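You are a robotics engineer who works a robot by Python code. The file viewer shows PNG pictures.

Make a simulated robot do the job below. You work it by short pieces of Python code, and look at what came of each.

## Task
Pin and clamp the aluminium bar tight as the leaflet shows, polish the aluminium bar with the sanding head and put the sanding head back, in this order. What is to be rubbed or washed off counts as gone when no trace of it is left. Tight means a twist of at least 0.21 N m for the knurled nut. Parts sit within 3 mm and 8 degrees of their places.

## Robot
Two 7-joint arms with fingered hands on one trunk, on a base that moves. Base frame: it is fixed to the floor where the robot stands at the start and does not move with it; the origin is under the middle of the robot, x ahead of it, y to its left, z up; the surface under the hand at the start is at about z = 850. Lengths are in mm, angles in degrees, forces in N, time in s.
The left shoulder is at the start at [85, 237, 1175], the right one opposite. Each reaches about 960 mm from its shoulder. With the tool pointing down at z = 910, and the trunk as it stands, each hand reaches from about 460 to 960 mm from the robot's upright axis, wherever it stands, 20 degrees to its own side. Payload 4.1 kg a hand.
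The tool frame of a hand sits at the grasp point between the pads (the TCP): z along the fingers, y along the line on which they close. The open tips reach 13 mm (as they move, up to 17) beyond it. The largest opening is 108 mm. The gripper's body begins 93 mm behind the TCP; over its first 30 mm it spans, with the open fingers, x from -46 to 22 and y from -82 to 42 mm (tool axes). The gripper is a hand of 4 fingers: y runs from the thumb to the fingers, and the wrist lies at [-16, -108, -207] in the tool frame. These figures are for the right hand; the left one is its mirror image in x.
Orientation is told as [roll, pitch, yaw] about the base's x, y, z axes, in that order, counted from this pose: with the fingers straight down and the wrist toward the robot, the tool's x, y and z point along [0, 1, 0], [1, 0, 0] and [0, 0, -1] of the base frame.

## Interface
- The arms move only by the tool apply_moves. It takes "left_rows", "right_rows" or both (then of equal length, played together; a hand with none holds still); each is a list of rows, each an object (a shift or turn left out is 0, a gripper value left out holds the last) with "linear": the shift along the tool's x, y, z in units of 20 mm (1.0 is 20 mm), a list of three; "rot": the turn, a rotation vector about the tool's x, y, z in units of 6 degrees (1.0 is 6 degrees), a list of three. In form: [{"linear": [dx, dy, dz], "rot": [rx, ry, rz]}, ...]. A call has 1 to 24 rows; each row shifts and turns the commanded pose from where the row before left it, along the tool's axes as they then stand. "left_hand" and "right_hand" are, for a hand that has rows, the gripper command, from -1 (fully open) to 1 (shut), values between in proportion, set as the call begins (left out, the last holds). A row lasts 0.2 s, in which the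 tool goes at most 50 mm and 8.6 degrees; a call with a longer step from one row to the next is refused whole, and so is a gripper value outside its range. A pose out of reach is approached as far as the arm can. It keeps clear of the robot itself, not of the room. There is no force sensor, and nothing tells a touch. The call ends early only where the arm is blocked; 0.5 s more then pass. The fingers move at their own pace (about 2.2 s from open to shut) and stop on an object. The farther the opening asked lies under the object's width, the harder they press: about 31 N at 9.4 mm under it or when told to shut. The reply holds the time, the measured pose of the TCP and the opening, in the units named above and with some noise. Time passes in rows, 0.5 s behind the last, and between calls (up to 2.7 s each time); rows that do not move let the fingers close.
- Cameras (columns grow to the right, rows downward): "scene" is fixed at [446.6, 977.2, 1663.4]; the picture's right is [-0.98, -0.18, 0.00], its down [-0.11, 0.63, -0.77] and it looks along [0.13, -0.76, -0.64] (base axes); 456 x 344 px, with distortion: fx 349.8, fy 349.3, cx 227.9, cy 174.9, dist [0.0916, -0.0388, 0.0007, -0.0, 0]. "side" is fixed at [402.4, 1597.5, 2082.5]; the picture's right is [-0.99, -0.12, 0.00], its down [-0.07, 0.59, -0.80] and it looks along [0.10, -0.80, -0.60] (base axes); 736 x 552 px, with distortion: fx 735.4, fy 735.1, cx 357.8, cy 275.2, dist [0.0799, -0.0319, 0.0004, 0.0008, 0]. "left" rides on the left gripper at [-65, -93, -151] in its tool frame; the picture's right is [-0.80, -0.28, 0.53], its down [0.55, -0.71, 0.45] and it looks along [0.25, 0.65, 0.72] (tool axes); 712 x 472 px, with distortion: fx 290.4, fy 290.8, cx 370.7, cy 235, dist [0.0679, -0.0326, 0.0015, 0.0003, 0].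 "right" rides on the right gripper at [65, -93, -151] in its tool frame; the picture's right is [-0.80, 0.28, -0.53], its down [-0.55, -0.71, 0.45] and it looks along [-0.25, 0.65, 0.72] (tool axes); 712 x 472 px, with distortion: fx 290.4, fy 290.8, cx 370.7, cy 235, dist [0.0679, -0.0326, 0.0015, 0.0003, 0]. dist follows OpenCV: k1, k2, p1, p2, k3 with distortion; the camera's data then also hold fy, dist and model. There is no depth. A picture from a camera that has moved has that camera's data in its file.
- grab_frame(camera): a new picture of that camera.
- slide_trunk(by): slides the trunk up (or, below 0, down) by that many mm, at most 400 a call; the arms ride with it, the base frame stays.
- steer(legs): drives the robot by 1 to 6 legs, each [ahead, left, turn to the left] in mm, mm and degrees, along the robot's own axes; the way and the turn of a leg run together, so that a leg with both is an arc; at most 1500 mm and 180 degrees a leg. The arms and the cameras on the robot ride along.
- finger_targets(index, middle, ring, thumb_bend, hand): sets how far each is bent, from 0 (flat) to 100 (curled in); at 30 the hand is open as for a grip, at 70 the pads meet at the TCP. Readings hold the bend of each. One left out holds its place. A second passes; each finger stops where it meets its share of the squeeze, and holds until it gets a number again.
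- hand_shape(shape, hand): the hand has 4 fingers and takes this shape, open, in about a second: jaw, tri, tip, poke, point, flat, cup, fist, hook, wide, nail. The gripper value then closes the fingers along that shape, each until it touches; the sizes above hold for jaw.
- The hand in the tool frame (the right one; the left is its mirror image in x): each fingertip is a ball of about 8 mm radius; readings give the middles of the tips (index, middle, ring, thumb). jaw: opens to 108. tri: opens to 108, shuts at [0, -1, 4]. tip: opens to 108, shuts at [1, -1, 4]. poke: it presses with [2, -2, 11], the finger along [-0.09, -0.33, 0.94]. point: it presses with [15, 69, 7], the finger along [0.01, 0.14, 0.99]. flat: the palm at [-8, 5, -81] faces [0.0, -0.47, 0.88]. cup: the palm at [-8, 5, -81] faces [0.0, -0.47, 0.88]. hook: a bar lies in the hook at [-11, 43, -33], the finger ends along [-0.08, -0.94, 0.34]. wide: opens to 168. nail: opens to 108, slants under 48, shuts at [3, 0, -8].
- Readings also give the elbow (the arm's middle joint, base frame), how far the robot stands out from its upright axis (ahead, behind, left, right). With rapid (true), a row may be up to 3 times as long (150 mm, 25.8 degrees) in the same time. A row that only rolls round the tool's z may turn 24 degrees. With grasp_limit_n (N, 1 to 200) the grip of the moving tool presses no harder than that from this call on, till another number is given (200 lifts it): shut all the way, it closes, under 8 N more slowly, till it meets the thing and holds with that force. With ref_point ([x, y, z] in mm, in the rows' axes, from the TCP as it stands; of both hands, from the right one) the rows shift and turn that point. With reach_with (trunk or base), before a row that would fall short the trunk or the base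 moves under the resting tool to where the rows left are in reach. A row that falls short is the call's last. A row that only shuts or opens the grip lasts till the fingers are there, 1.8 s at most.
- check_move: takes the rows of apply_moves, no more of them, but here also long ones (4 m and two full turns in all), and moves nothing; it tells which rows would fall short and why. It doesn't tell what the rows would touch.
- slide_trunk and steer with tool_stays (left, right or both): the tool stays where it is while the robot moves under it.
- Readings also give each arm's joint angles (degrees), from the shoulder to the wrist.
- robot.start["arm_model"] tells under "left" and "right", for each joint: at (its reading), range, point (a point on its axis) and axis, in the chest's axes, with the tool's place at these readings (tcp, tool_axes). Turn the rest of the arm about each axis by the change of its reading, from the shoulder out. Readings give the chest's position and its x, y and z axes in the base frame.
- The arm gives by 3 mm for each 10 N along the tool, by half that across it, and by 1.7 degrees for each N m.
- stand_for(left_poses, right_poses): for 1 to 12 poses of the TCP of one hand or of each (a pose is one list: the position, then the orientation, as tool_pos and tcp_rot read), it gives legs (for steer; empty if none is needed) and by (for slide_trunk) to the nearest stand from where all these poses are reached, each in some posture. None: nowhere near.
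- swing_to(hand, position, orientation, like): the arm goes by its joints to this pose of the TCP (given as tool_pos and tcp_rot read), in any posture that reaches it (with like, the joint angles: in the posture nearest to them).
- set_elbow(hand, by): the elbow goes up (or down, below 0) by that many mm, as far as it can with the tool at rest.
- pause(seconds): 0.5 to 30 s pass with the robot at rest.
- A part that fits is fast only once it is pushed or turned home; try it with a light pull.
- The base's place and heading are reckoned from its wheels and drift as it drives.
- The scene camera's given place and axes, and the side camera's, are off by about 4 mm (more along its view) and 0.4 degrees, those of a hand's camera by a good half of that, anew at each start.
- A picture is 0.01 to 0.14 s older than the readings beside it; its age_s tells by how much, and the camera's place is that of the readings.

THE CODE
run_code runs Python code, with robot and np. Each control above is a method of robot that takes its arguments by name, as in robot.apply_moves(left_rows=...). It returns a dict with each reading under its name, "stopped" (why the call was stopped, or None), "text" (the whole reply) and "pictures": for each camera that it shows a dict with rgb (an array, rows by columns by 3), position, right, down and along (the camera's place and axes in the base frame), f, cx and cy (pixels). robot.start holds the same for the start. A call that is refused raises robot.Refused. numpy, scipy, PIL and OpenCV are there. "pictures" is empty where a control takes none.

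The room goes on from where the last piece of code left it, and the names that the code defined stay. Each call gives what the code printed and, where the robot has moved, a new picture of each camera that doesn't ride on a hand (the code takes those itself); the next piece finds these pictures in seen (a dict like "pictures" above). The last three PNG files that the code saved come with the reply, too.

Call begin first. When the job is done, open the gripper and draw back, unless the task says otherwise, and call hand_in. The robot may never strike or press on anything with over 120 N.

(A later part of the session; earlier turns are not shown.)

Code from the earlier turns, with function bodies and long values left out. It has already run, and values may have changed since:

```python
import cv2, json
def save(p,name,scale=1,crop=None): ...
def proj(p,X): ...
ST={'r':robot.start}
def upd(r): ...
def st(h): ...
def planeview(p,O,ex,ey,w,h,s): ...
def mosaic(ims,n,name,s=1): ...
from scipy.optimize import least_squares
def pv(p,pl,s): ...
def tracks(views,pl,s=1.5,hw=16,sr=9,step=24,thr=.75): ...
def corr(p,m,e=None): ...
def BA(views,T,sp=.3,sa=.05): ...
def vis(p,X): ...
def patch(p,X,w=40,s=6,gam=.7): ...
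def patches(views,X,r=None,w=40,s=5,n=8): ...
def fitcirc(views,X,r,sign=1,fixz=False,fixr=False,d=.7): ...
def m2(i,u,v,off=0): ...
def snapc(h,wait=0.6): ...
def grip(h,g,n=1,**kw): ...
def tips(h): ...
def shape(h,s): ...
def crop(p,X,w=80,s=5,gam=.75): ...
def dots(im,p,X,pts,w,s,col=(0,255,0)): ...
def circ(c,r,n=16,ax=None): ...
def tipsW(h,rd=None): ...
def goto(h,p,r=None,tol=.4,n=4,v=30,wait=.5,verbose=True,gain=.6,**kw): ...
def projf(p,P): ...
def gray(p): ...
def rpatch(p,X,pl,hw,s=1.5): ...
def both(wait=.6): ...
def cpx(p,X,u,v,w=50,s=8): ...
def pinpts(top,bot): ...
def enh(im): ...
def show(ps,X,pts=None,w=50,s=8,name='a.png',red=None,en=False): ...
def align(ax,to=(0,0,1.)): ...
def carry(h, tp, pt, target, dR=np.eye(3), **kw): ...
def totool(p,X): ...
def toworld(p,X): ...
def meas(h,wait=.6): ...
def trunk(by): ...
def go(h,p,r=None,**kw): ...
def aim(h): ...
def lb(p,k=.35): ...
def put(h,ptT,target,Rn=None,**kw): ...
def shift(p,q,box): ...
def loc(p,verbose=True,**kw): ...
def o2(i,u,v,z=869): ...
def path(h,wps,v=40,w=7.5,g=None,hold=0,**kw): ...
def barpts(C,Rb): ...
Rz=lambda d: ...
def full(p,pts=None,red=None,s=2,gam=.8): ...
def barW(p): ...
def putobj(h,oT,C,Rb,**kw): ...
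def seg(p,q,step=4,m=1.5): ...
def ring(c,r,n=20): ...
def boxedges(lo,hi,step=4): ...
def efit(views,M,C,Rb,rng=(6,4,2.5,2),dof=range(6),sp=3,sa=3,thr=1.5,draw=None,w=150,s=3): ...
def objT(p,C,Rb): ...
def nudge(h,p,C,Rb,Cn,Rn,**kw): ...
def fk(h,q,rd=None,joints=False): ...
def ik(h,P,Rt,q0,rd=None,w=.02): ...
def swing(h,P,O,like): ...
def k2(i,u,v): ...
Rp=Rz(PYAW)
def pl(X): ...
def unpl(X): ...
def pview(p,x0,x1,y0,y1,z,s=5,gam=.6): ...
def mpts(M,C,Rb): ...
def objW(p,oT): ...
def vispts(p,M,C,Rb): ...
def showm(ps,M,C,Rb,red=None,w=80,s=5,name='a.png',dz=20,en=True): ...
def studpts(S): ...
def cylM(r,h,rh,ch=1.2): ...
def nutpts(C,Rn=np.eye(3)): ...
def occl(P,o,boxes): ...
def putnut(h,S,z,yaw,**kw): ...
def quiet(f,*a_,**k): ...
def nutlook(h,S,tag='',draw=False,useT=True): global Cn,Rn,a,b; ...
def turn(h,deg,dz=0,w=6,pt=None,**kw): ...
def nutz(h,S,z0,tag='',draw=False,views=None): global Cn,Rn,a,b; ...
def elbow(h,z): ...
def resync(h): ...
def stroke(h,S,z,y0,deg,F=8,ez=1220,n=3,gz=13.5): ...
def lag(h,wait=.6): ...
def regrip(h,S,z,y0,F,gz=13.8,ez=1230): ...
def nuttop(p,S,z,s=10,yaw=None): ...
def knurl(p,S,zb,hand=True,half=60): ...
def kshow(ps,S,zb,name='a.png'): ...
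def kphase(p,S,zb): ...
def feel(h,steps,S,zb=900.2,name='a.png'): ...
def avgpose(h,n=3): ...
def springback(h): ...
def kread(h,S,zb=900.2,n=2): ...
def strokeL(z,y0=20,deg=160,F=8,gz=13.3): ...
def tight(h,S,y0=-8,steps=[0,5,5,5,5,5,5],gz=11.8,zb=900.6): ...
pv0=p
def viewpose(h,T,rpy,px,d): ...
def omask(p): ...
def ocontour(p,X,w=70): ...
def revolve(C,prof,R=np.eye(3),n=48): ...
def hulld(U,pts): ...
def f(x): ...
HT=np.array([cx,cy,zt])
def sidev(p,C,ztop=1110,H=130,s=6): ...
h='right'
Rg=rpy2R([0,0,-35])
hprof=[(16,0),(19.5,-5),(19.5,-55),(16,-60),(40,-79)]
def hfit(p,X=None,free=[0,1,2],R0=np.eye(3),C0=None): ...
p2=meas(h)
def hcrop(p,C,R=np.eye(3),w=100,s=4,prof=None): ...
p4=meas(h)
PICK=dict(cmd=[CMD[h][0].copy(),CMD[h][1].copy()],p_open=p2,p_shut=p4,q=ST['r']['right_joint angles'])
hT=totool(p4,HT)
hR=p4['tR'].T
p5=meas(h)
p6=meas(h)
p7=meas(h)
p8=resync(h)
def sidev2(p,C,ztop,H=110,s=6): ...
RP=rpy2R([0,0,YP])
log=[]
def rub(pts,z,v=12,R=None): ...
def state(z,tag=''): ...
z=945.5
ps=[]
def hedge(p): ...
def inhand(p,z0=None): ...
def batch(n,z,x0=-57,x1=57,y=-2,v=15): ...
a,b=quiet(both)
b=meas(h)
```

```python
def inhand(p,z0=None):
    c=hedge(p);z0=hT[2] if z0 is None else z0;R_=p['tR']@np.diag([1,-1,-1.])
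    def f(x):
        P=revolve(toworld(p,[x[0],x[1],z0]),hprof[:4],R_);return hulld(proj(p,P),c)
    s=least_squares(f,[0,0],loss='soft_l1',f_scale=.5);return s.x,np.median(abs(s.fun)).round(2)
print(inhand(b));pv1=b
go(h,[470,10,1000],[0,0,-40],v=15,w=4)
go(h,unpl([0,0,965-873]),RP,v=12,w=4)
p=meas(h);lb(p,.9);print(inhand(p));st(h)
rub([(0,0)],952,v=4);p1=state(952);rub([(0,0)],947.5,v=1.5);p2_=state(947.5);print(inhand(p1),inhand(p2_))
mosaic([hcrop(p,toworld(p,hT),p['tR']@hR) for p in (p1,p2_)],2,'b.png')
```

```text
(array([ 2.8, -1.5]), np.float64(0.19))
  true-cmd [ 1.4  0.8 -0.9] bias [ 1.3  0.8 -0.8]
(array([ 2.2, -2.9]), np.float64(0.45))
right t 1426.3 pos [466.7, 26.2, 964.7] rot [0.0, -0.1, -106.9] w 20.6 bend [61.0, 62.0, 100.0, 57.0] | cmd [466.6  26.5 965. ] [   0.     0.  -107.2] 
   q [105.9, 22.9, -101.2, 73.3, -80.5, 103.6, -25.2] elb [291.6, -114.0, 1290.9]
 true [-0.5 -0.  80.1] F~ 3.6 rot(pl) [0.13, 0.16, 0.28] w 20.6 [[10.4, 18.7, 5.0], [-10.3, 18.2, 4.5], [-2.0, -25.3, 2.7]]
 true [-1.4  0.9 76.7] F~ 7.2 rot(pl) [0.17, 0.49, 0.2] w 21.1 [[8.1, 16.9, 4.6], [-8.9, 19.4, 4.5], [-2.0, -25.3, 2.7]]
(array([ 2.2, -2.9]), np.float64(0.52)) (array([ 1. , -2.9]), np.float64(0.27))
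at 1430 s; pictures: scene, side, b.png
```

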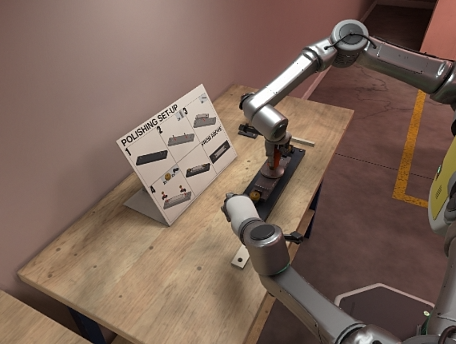

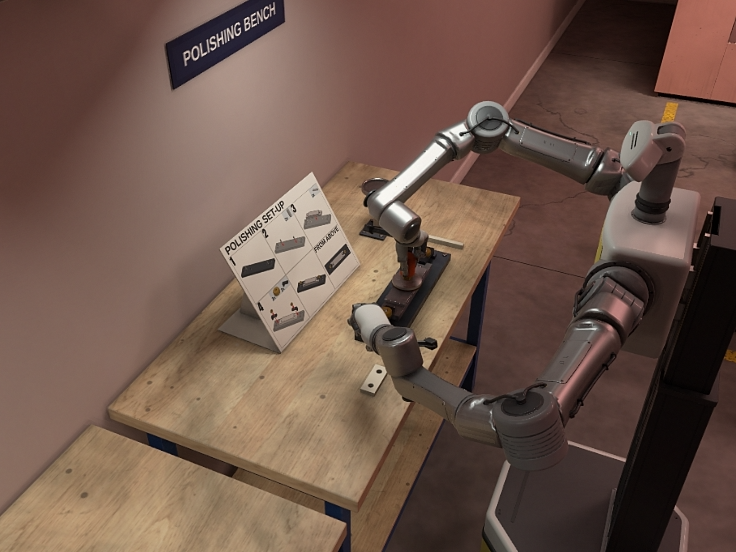

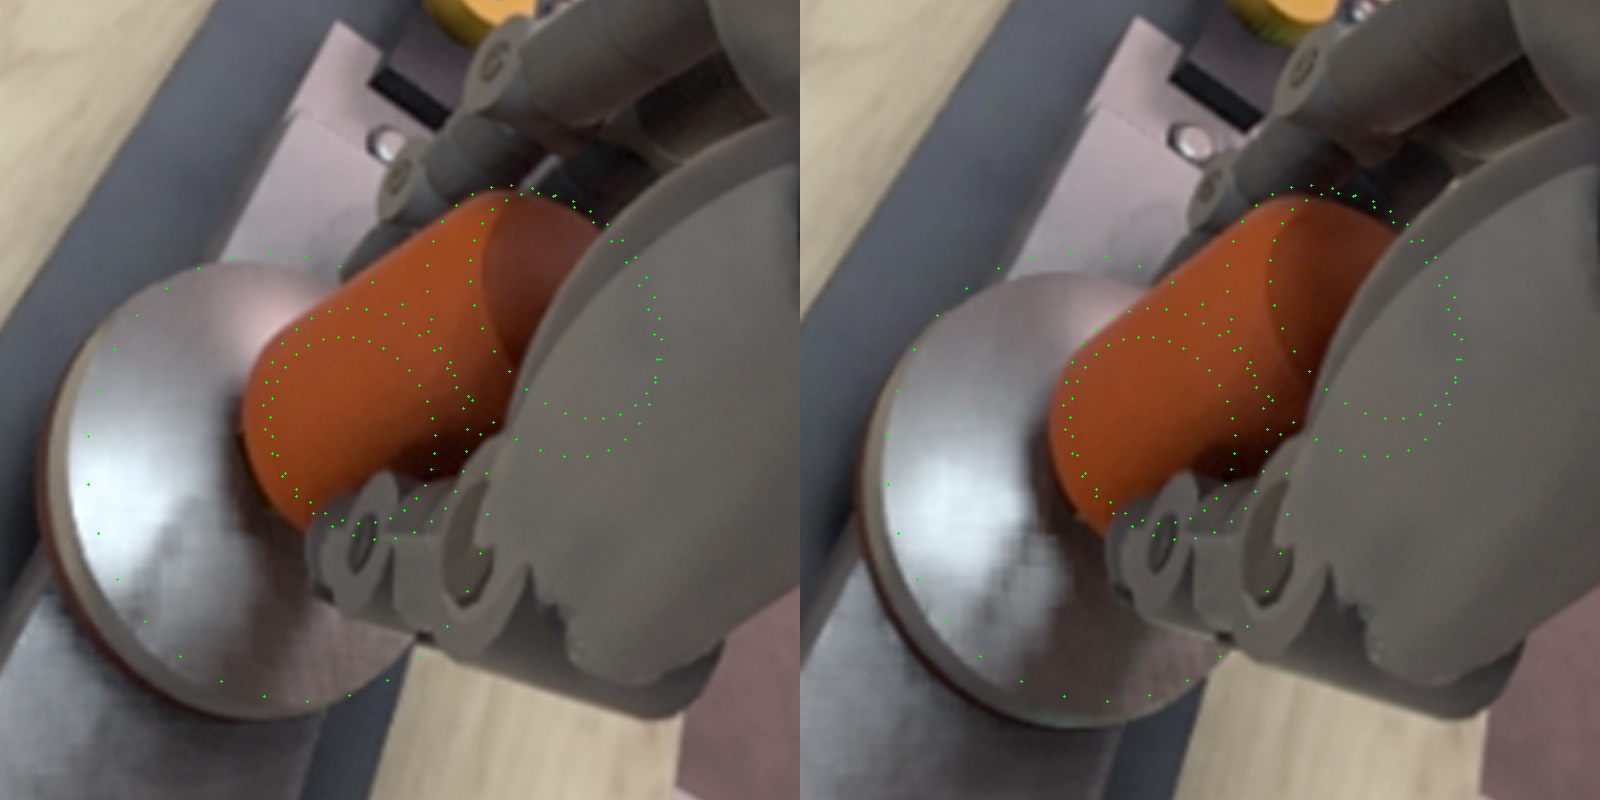

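```python
def rehold(tx=-1.2,ty=.3):
    rub([(0,0)],949.3,v=1.5)
    grip(h,-.1,2);upd(robot.pause(seconds=.5))
    p=meas(h);z0=p['tp'][2]-(899+91.5);ih=inhand(p,z0)[0];W=toworld(p,[ih[0],ih[1],z0]);lb(p,.7);print('head at',pl(W),'inhand',ih)
    go(h,np.r_[(W-RP@[tx,ty,0])[:2],950.],RP,v=2)
    p=meas(h);z0=p['tp'][2]-(899+91.5);print('inhand open',inhand(p,z0),p['tp'][2].round(1))
    grip(h,1,2,grasp_limit_n=7);upd(robot.pause(seconds=1.))
    grip(h,1,2,grasp_limit_n=200);upd(robot.pause(seconds=.8))
    p=state(950);print('inhand',inhand(p,z0));return p
p=rehold()
z=946
rub([(0,-1)],z,v=2);p1=state(z)
def ends(n,x0,x1,y=-1,v=12):
    pts=[]
    for i in range(n): pts+=[(x1,y),(x0,y)]
    rub(pts,z,v=v);p=state(z);ih=inhand(p)[0];print('   inhand',ih);return p,ih
p2_,ih=ends(5,25,61)
mosaic([hcrop(p,toworld(p,hT),p['tR']@hR) for p in (p1,p2_)],2,'b.png')
```

```text
true-cmd [ 0.2  0.5 -1. ] bias [ 0.6  0.6 -1. ]
head at [  3.3   0.  117.5] inhand [ 0.9 -3.7]
inhand open (array([-1. , -0.6]), np.float64(0.18)) 950.2
 true [ 3.4 -1.4 77.6] F~ 1.9 rot(pl) [0.09, 0.11, 0.39] w 28.0 [[9.2, 21.0, 3.8], [-9.1, 23.9, 3.7], [-1.3, -24.4, 2.7]]
inhand (array([-1. , -0.9]), np.float64(0.15))
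 true [ 1.  -1.  76.7] F~ 12.3 rot(pl) [-0.03, 0.08, 0.33] w 27.8 [[9.2, 21.0, 3.8], [-10.0, 21.6, 3.6], [-2.5, -25.8, 3.3]]
 true [27.2 -0.7 76.6] F~ 12.0 rot(pl) [0.0, 0.11, 0.34] w 27.4 [[9.2, 21.0, 3.8], [-9.0, 21.9, 4.1], [-1.9, -25.4, 2.7]]
   inhand [-0.8 -1.6]
at 1450 s; pictures: scene, side, b.png
```

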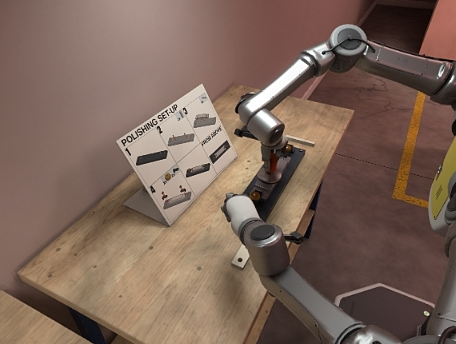

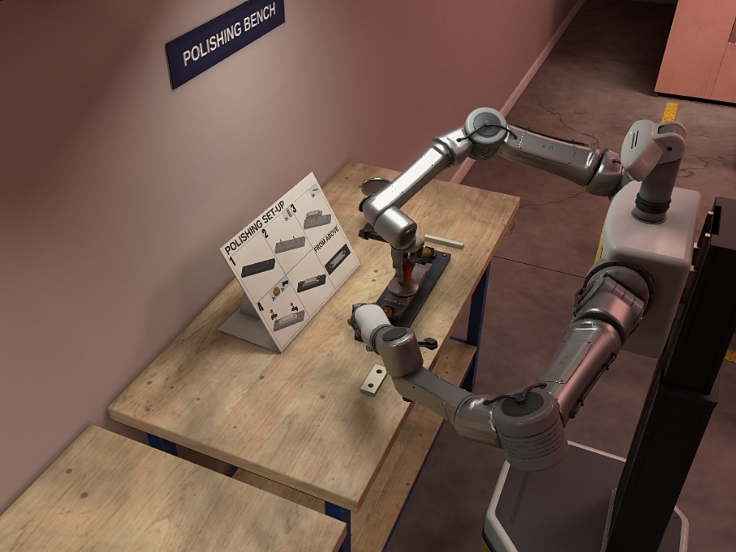

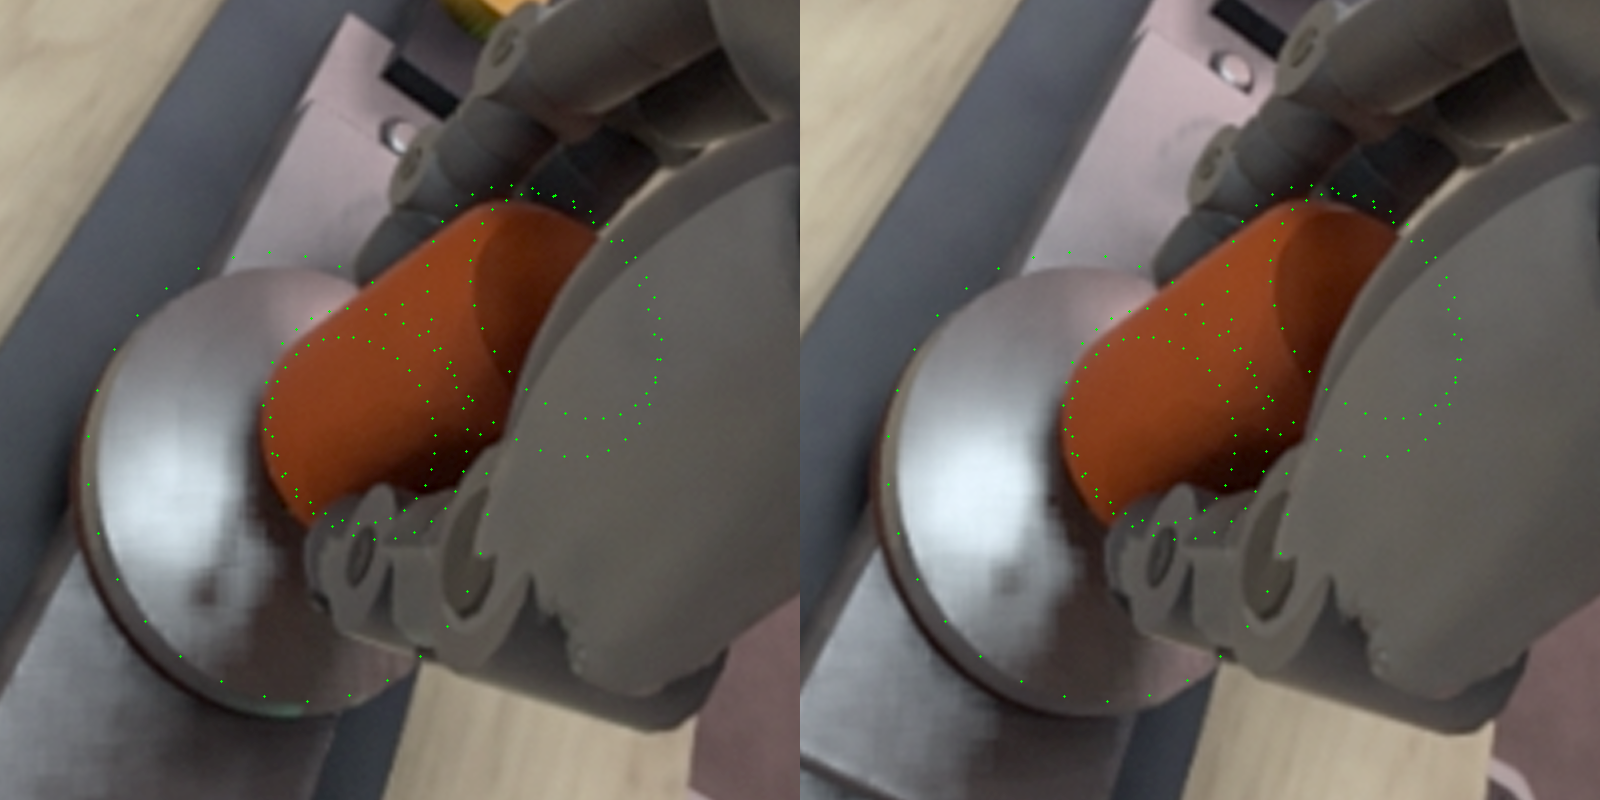

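```python
for args in [(5,30,61),(5,30,61),(5,-28,-61),(5,-28,-61),(5,-28,-61)]:
    p2_,ih=ends(*args)
    if np.abs(ih).max()>3.5: print('creep');break
p,ih=batch(2,z,-60,60,y=-1)
save(hcrop(p,toworld(p,hT),p['tR']@hR),'b.png')
```

```text
true [30.5 -1.  76.5] F~ 11.5 rot(pl) [0.01, 0.15, 0.29] w 27.4 [[10.1, 21.5, 3.9], [-9.0, 21.9, 4.1], [-1.9, -25.4, 2.7]]
   inhand [-0.8 -1.6]
 true [31.5 -1.5 76. ] F~ 10.1 rot(pl) [0.01, 0.16, 0.36] w 26.9 [[10.1, 21.5, 3.9], [-9.0, 21.9, 4.1], [-1.9, -25.4, 2.7]]
   inhand [-0.8 -1.5]
 true [-30.   -1.1  76. ] F~ 10.1 rot(pl) [-0.06, 0.25, 0.28] w 26.8 [[9.7, 21.2, 4.0], [-7.8, 21.9, 4.0], [-1.9, -25.4, 2.7]]
   inhand [-0.5 -1.1]
 true [-29.3  -1.3  75.9] F~ 9.7 rot(pl) [0.04, 0.17, 0.25] w 27.4 [[8.5, 21.0, 4.3], [-10.1, 22.4, 4.1], [-1.9, -25.4, 2.7]]
   inhand [-1.1 -1.1]
 true [-29.2  -1.   75.8] F~ 9.4 rot(pl) [-0.02, 0.29, 0.2] w 26.6 [[9.1, 21.2, 4.0], [-9.4, 21.9, 3.7], [-1.9, -25.4, 2.7]]
   inhand [-0.8 -0.8]
 true [-0.8  0.5 75.4] F~ 8.0 rot(pl) [0.11, 0.26, 0.3] w 26.7 [[11.0, 21.5, 4.4], [-8.4, 22.6, 3.7], [-2.4, -25.9, 2.8]]
   inhand [-0.6 -0.9]
at 1497 s; pictures: scene, side, b.png
```

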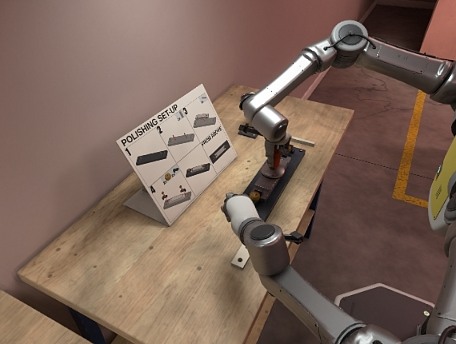

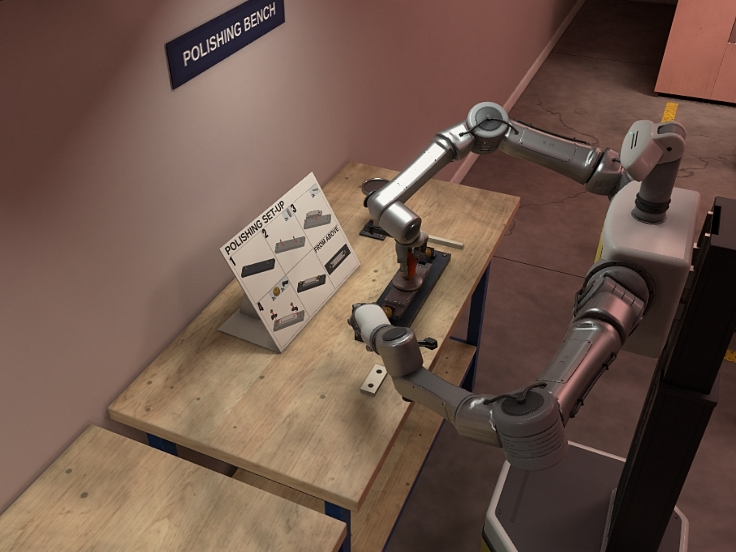

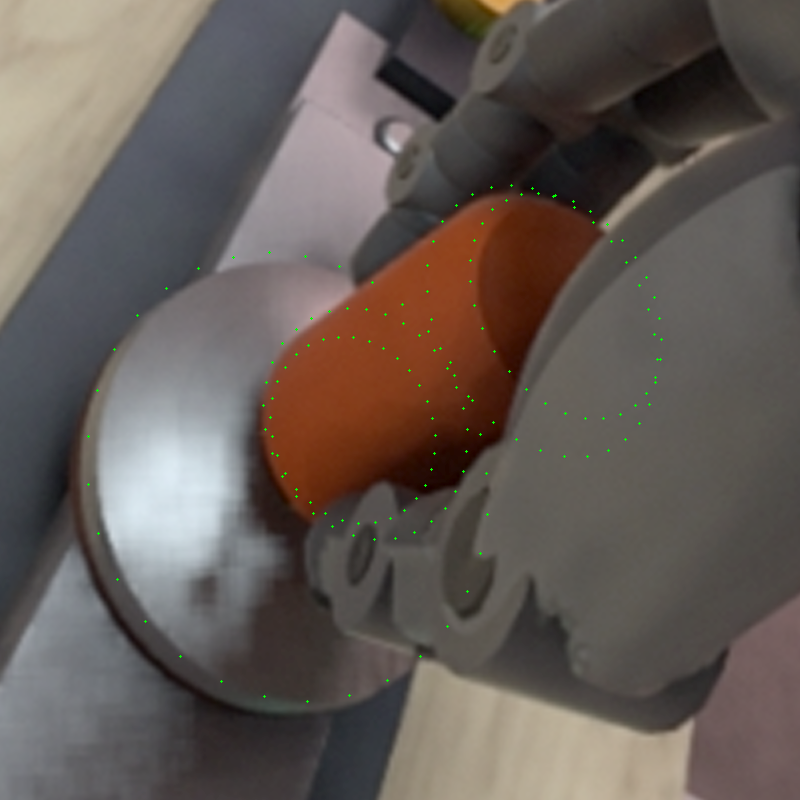

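```python
def inspectbar():
    rub([(0,-1)],960,v=4)
    go(h,unpl([0,0,1015-873]),RP,v=12)
    go(h,[470,0,1020],[0,0,-30],v=15,w=5)
    go(h,[505,-75,1020],[0,-8,-10],v=15,w=4)
    qs=[meas(h,.6)]+[loc(snapc(h,0),verbose=False) for i in range(2)]
    return qs
def flat(qs,s=7):
    im=np.mean([planeview(p,unpl([90,-32,26]),-Rp[:,0],Rp[:,1],180,64,s).astype('f4') for p in qs],0)
    g=im[...,0];m=np.zeros_like(g);m[6*s:58*s,8*s:172*s]=1;m*=g>20
    bg=cv2.GaussianBlur(g*m,(0,0),5*s)/(cv2.GaussianBlur(m,(0,0),5*s)+1e-6)
    d=(cv2.GaussianBlur(g,(0,0),s*.5)-bg)
    return im.astype('u1'),np.repeat(np.clip(128+d*14,0,255).astype('u1')[...,None],3,2)
qs=inspectbar();print(inhand(qs[0]),ST['r']['right_gripper_width'])
save(np.vstack(flat(qs)+flat([pv1])[1:]),'a.png')
```

```text
(array([-0.9, -0.6]), np.float64(0.33)) 26.3
at 1506 s; pictures: scene, side, a.png
```

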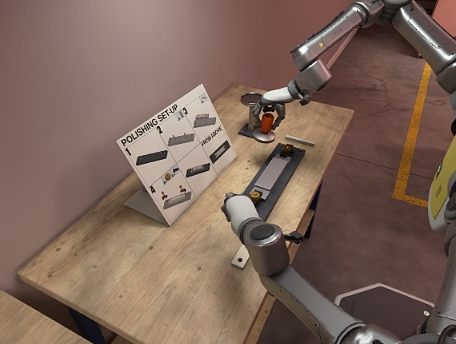

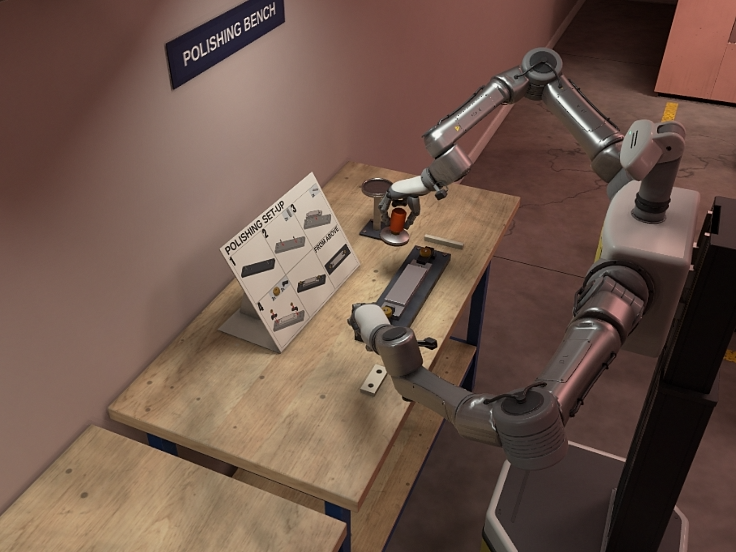

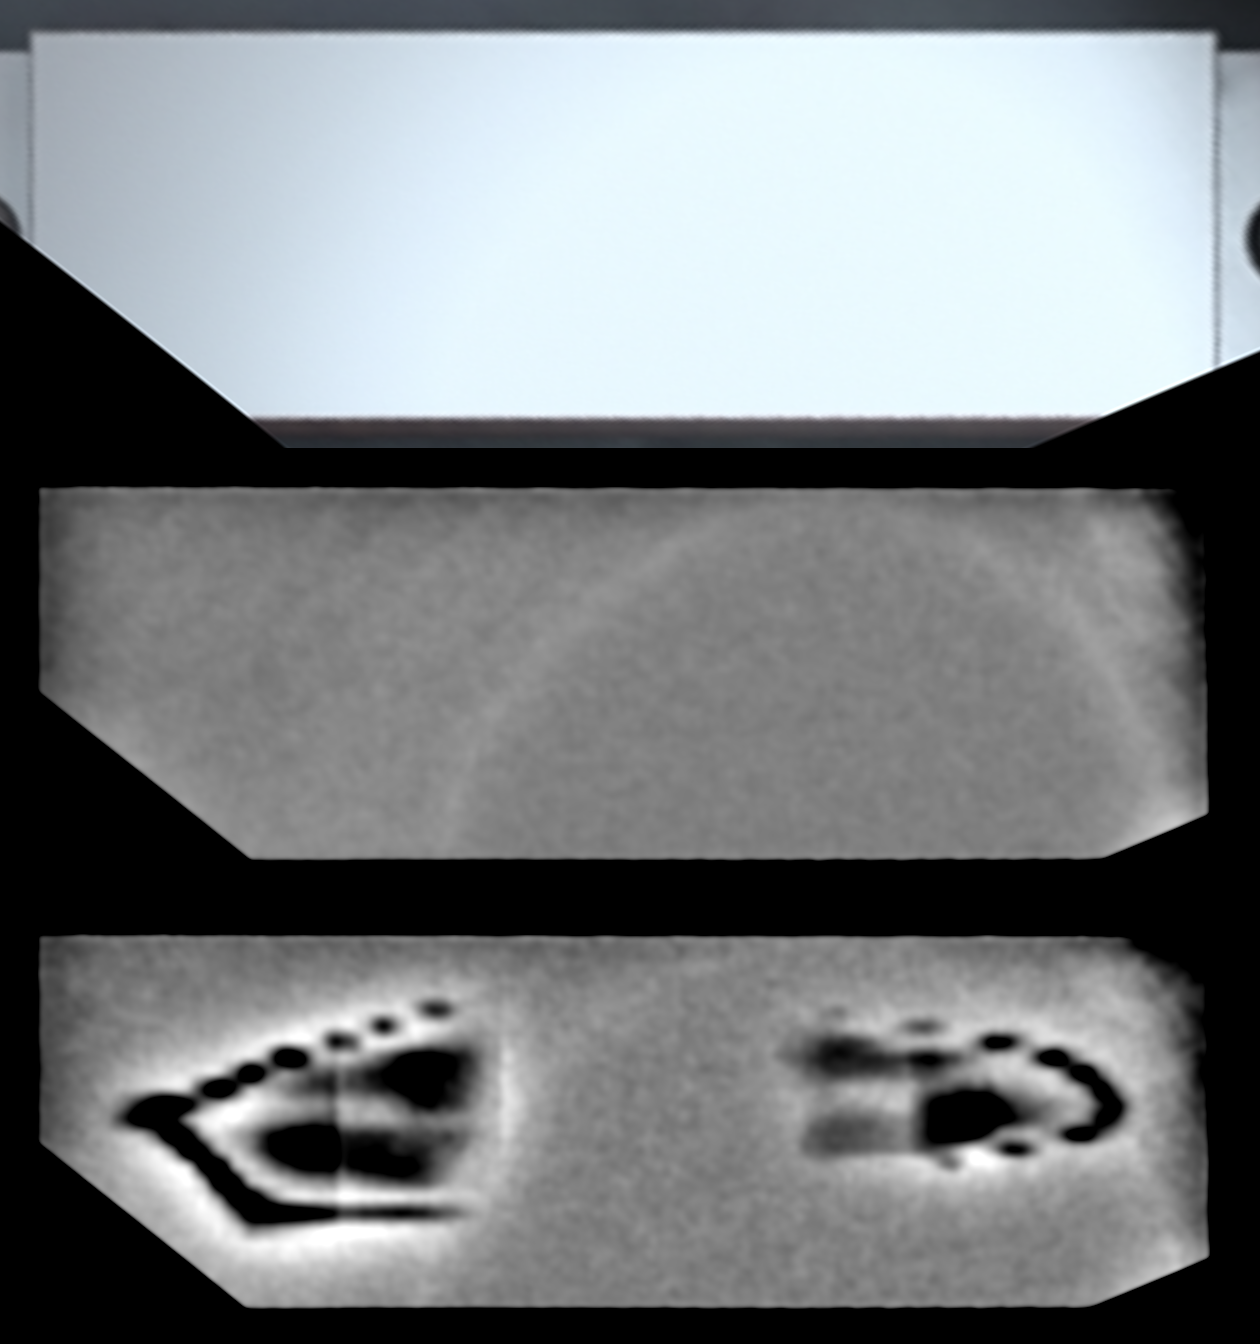

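```python
go(h,[470,10,1000],[0,0,-40],v=15,w=4)
go(h,unpl([0,0,965-873]),RP,v=12,w=4)
p=meas(h);lb(p,.9);print(inhand(p))
rub([(0,0)],952,v=4);z=945.3;rub([(0,0)],z,v=1.5);state(z)
ends(4,30,61,y=2);ends(4,-30,-61,y=-3)
batch(2,z,-60,60,y=-5);p,ih=batch(2,z,-60,60,y=4)
rub([(0,-1)],960,v=4)
go(h,unpl([0,0,1015-873]),RP,v=12)
go(h,[470,0,1020],[0,0,-30],v=15,w=5)
outs=[]
for P,O in [([440,-75,1030],[0,0,-10]),([450,-130,1030],[0,0,10])]:
    go(h,P,O,v=15,w=4);qs=[meas(h,.6)]+[loc(snapc(h,0),verbose=False) for i in range(2)];outs+=list(flat(qs,5));print(inhand(qs[0]))
save(np.vstack(outs),'a.png');st(h)
```

```text
true-cmd [ 1.3  0.9 -2.1] bias [ 1.2  0.8 -2. ]
(array([-0.9, -1.1]), np.float64(0.2))
 true [-0.3  0.6 76.4] F~ 13.6 rot(pl) [0.06, 0.46, 0.36] w 23.4 [[11.5, 18.1, 4.2], [-7.1, 20.7, 4.6], [-0.4, -24.3, 2.9]]
 true [31.3  3.1 76.1] F~ 12.4 rot(pl) [-0.03, 0.18, 0.59] w 23.4 [[9.1, 17.8, 3.6], [-9.2, 19.5, 3.5], [-2.1, -24.9, 2.9]]
   inhand [-0.6 -2.5]
 true [-32.4  -2.4  76. ] F~ 12.3 rot(pl) [-0.09, 0.38, 0.55] w 23.3 [[9.3, 19.0, 4.1], [-10.2, 20.6, 4.8], [-2.3, -24.4, 2.7]]
   inhand [-0.5 -1.8]
 true [ 0.2 -3.3 76. ] F~ 12.2 rot(pl) [0.03, 0.32, 0.56] w 23.2 [[8.1, 17.5, 3.7], [-10.2, 20.6, 4.8], [-1.9, -25.0, 2.9]]
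   inhand [-0.4 -2. ]
 true [-0.4  5.4 75.5] F~ 10.5 rot(pl) [0.03, 0.41, 0.52] w 23.3 [[10.1, 17.6, 3.8], [-9.3, 19.7, 4.7], [-1.9, -25.0, 2.9]]
   inhand [-0.1 -1.7]
(array([-0.1, -2. ]), np.float64(0.16))
(array([-0.1, -2.3]), np.float64(0.2))
right t 1558.8 pos [448.0, -133.1, 1029.7] rot [0.2, -0.2, 10.3] w 22.9 bend [62.0, 61.0, 100.0, 56.0] | cmd [ 448.8 -130.8 1032. ] [ 0.  0. 10.] 
   q [106.0, 71.8, -104.8, 104.4, -87.7, 39.1, -150.4] elb [81.5, -348.5, 1341.4]
at 1559 s; pictures: scene, side, a.png
```

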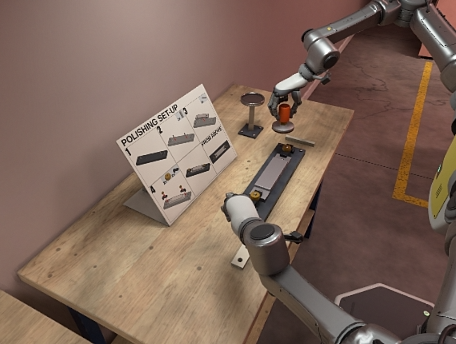

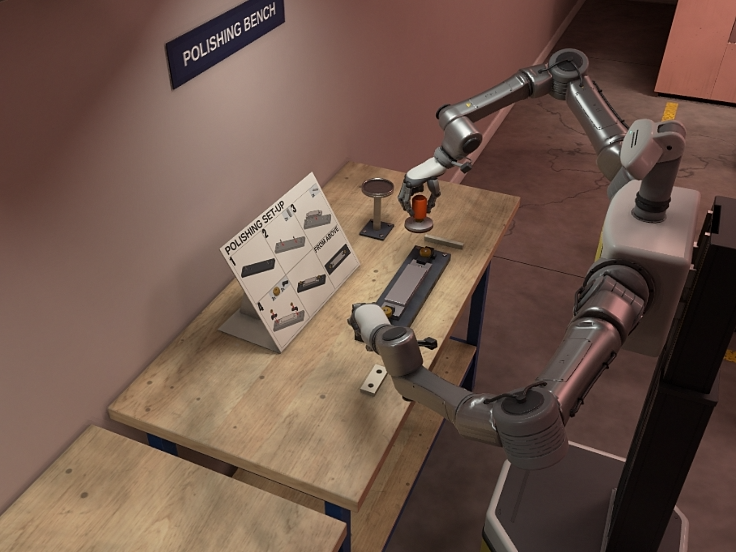

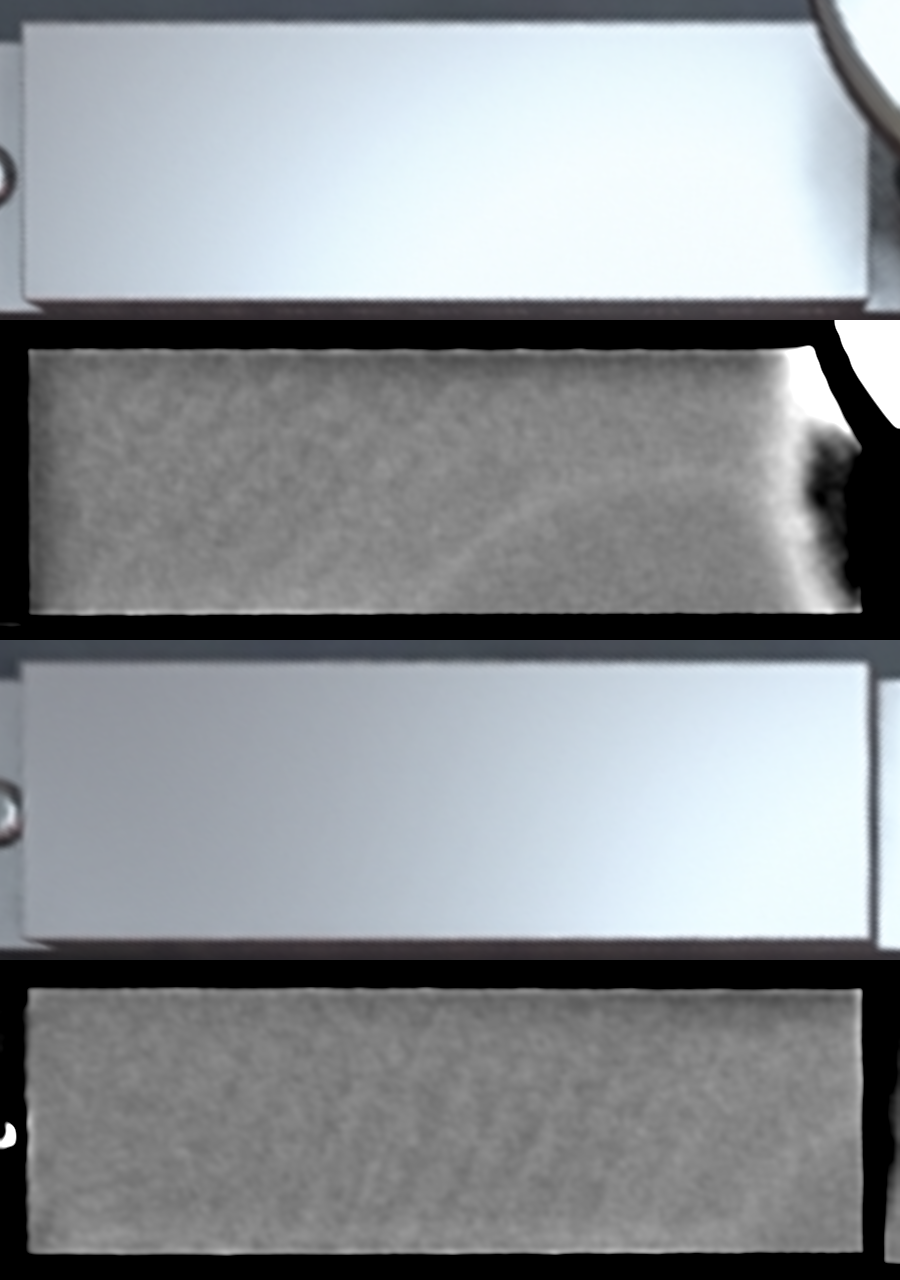

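```python
go(h,[470,-200,1095],[0,0,-25],v=15,w=4)
elbow(h,1260);resync(h)
go(h,[500,-270,1095],Rg,v=15,w=4)
p=meas(h);ih=inhand(p)[0];print(ih)
go(h,np.r_[HT[:2]-(Rg@[ih[0],ih[1],0])[:2],1090],Rg,v=10)
p=meas(h);lb(p,.8)
go(h,np.r_[HT[:2]-(Rg@[ih[0],ih[1],0])[:2],1072],Rg,v=5)
p=meas(h);lb(p,.6);st(h);print(inhand(p))
def ring(C,r,z,n=72): return revolve(np.r_[C[:2],0],[(r,z)],n=n)
def dcrop(p,Cp,w=80,s=5):
    X=toworld(p,[0,0,40]);pts=np.vstack([ring(HT,48,1005),revolve(Cp,[(40,0)],n=72)])
    return dots(crop(p,X,w,s),p,X,pts,w,s)
ih=inhand(p)[0]
mosaic([dcrop(p6,toworld(p6,[0.3,-.1,50])),dcrop(p,toworld(p,[ih[0],ih[1],50]))],2,'a.png')
```

```text
[ 0.1 -2.3]
  true-cmd [ 0.4 -2.7 -0.3] bias [ 0.3 -2.2 -0.3]
  true-cmd [-1.1 -2.  -0.9] bias [-0.5 -2.  -0.7]
right t 1570.3 pos [574.1, -292.5, 1072.0] rot [0.0, 0.1, -34.8] w 23.2 bend [62.0, 61.0, 100.0, 56.0] | cmd [ 576.8 -289.7 1072.3] [  0.   0. -35.] 
   q [85.7, 59.4, -66.2, 69.5, -112.0, 74.7, -131.9] elb [153.7, -338.7, 1249.2]
(array([ 0.1, -2.9]), np.float64(0.07))
at 1570 s; pictures: scene, side, a.png
```

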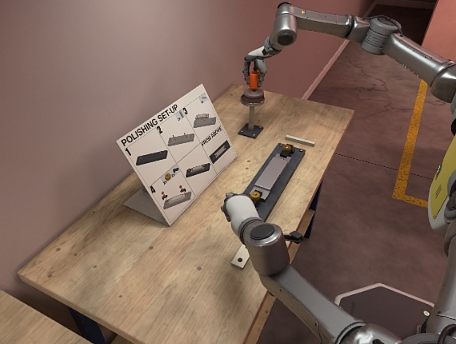

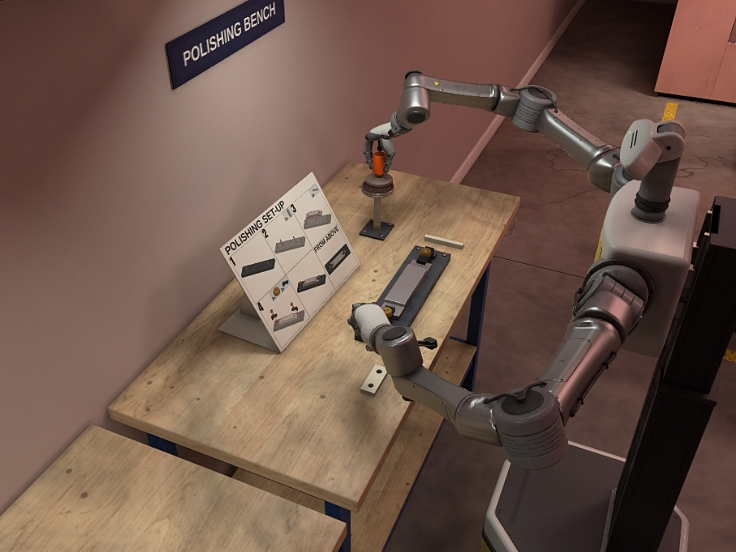

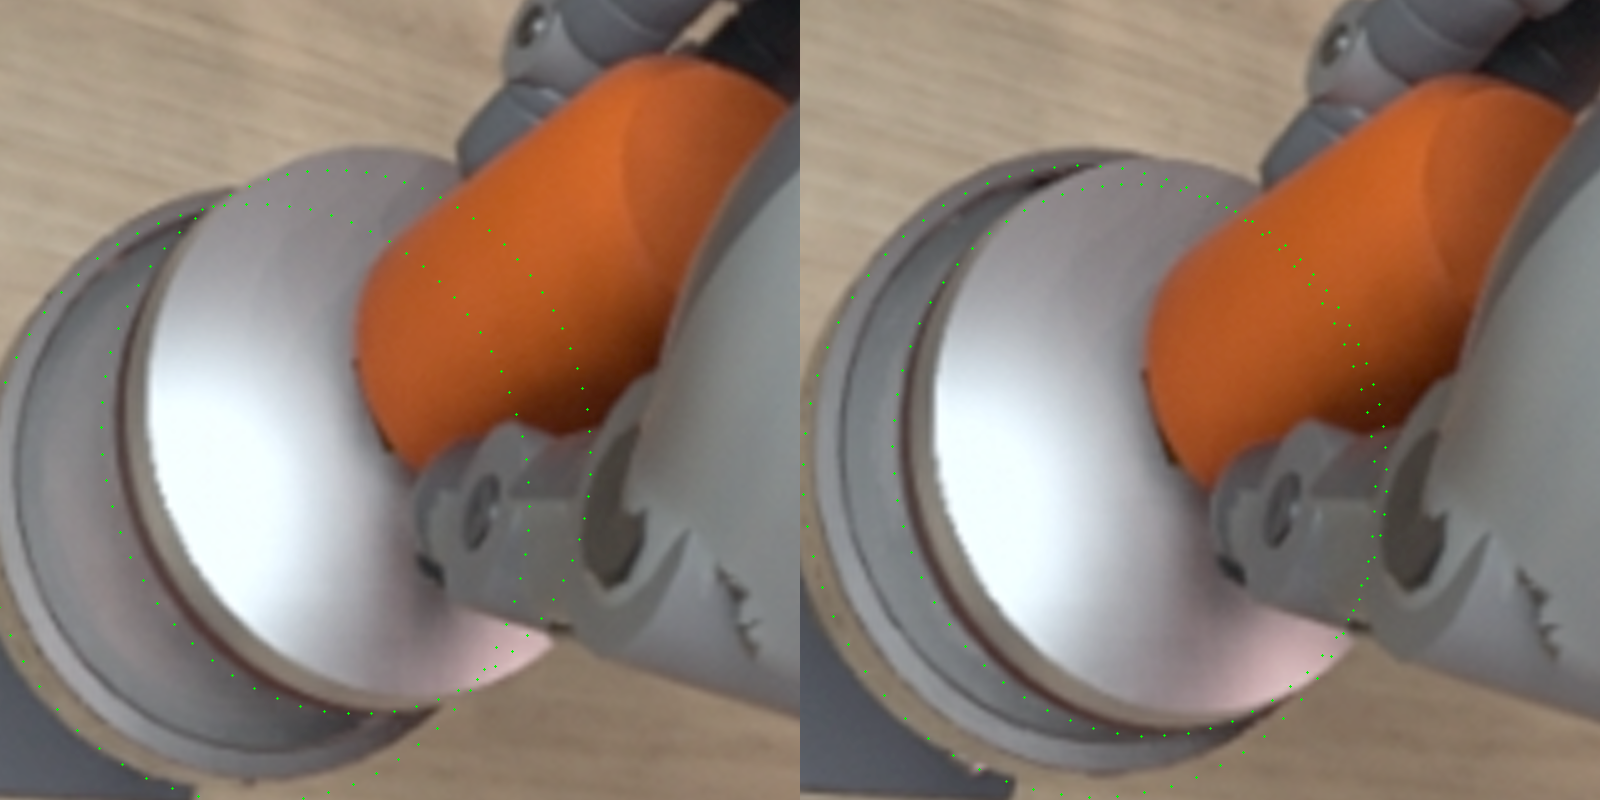

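```python
ih=np.array([.4,-3.1]);xy=HT[:2]-(Rg@[ih[0],ih[1],0])[:2]
go(h,np.r_[xy,1062],Rg,v=4);pa=meas(h);lb(pa,.6)
go(h,np.r_[xy,1055],Rg,v=2);pb=meas(h);print(pb['tp']-np.r_[xy,1055],inhand(pb))
def wcrop(p,w=80,s=5): return crop(p,np.r_[HT[:2],1010],w,s)
mosaic([wcrop(p5),wcrop(pb)],2,'a.png')
```

```text
true-cmd [ 0.  -2.  -0.8] bias [-0.2 -2.  -0.8]
[ 0.3  0.1 -0.7] (array([ 0.1, -2.9]), np.float64(0.08))
at 1574 s; pictures: scene, side, a.png
```

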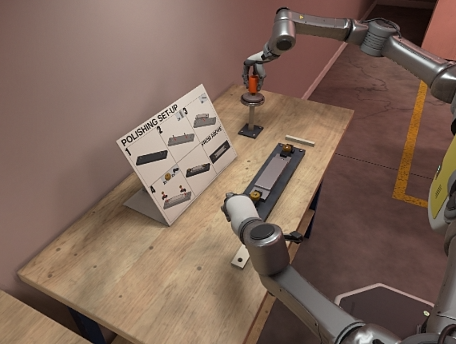

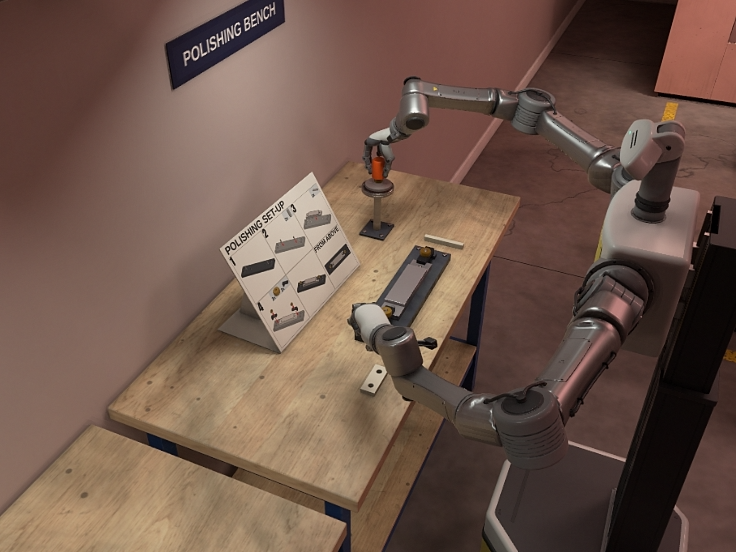

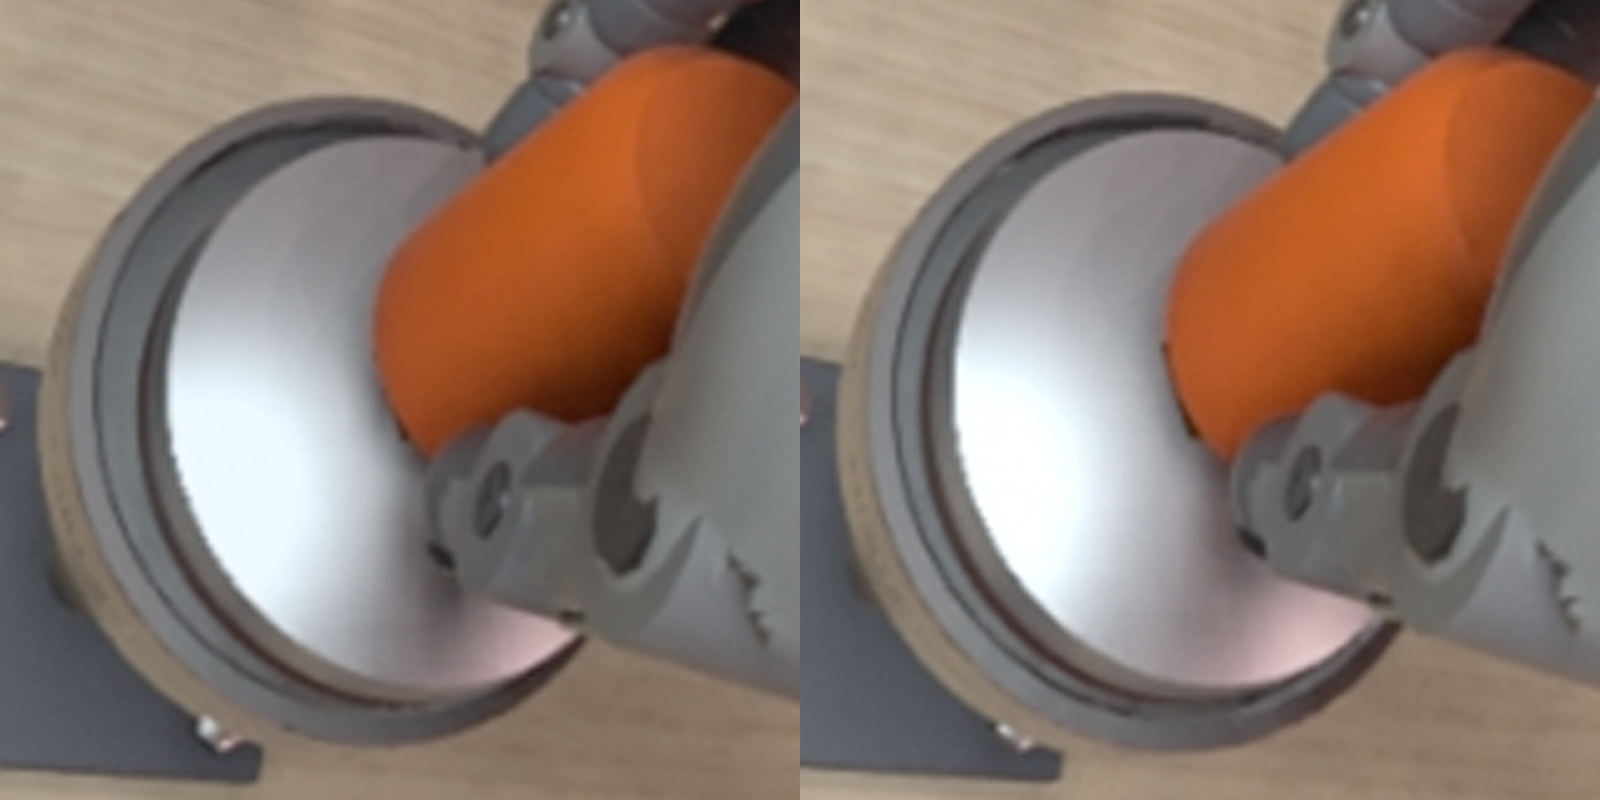

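```python
xy=xy+(Rg@[-.9,0,0])[:2];lb(pb,.5)
for zz in (1052,1050,1048.5,1047):
    go(h,np.r_[xy,zz],Rg,v=1.5);pc=meas(h);print(zz,pc['tp'])
    if pc['tp'][2]-zz>.9: break
grip(h,1,2,grasp_limit_n=6);upd(robot.pause(seconds=.6))
grip(h,-.35,2);upd(robot.pause(seconds=.6));pd=meas(h);st(h)
z0=pd['tp'][2]-HT[2];ih=inhand(pd,z0)[0];print('head at',toworld(pd,[ih[0],ih[1],z0]))
z0=PICK['p_open']['tp'][2]-HT[2];ih=inhand(PICK['p_open'],z0)[0];print('was at',toworld(PICK['p_open'],[ih[0],ih[1],z0]))
mosaic([wcrop(PICK['p_open']),wcrop(pd)],2,'a.png')
```

```text
true-cmd [ 0.2 -1.9 -1.5] bias [-0.  -2.  -1.1]
1052 [ 577.  -292.8 1052.2]
1050 [ 576.5 -292.2 1051.8]
right t 1581.6 pos [573.3, -292.9, 1052.5] rot [0.1, 0.1, -34.9] w 72.4 bend [43.0, 43.0, 95.0, 43.0] | cmd [ 577.1 -291.3 1051.1] [  0.   0. -35.] 
   q [84.1, 59.1, -66.7, 69.9, -112.8, 73.0, -130.9] elb [151.3, -339.1, 1240.0]
head at [ 575.3 -292.4 1090.4]
was at [ 576.8 -291.7 1090.4]
at 1582 s; pictures: scene, side, a.png
```

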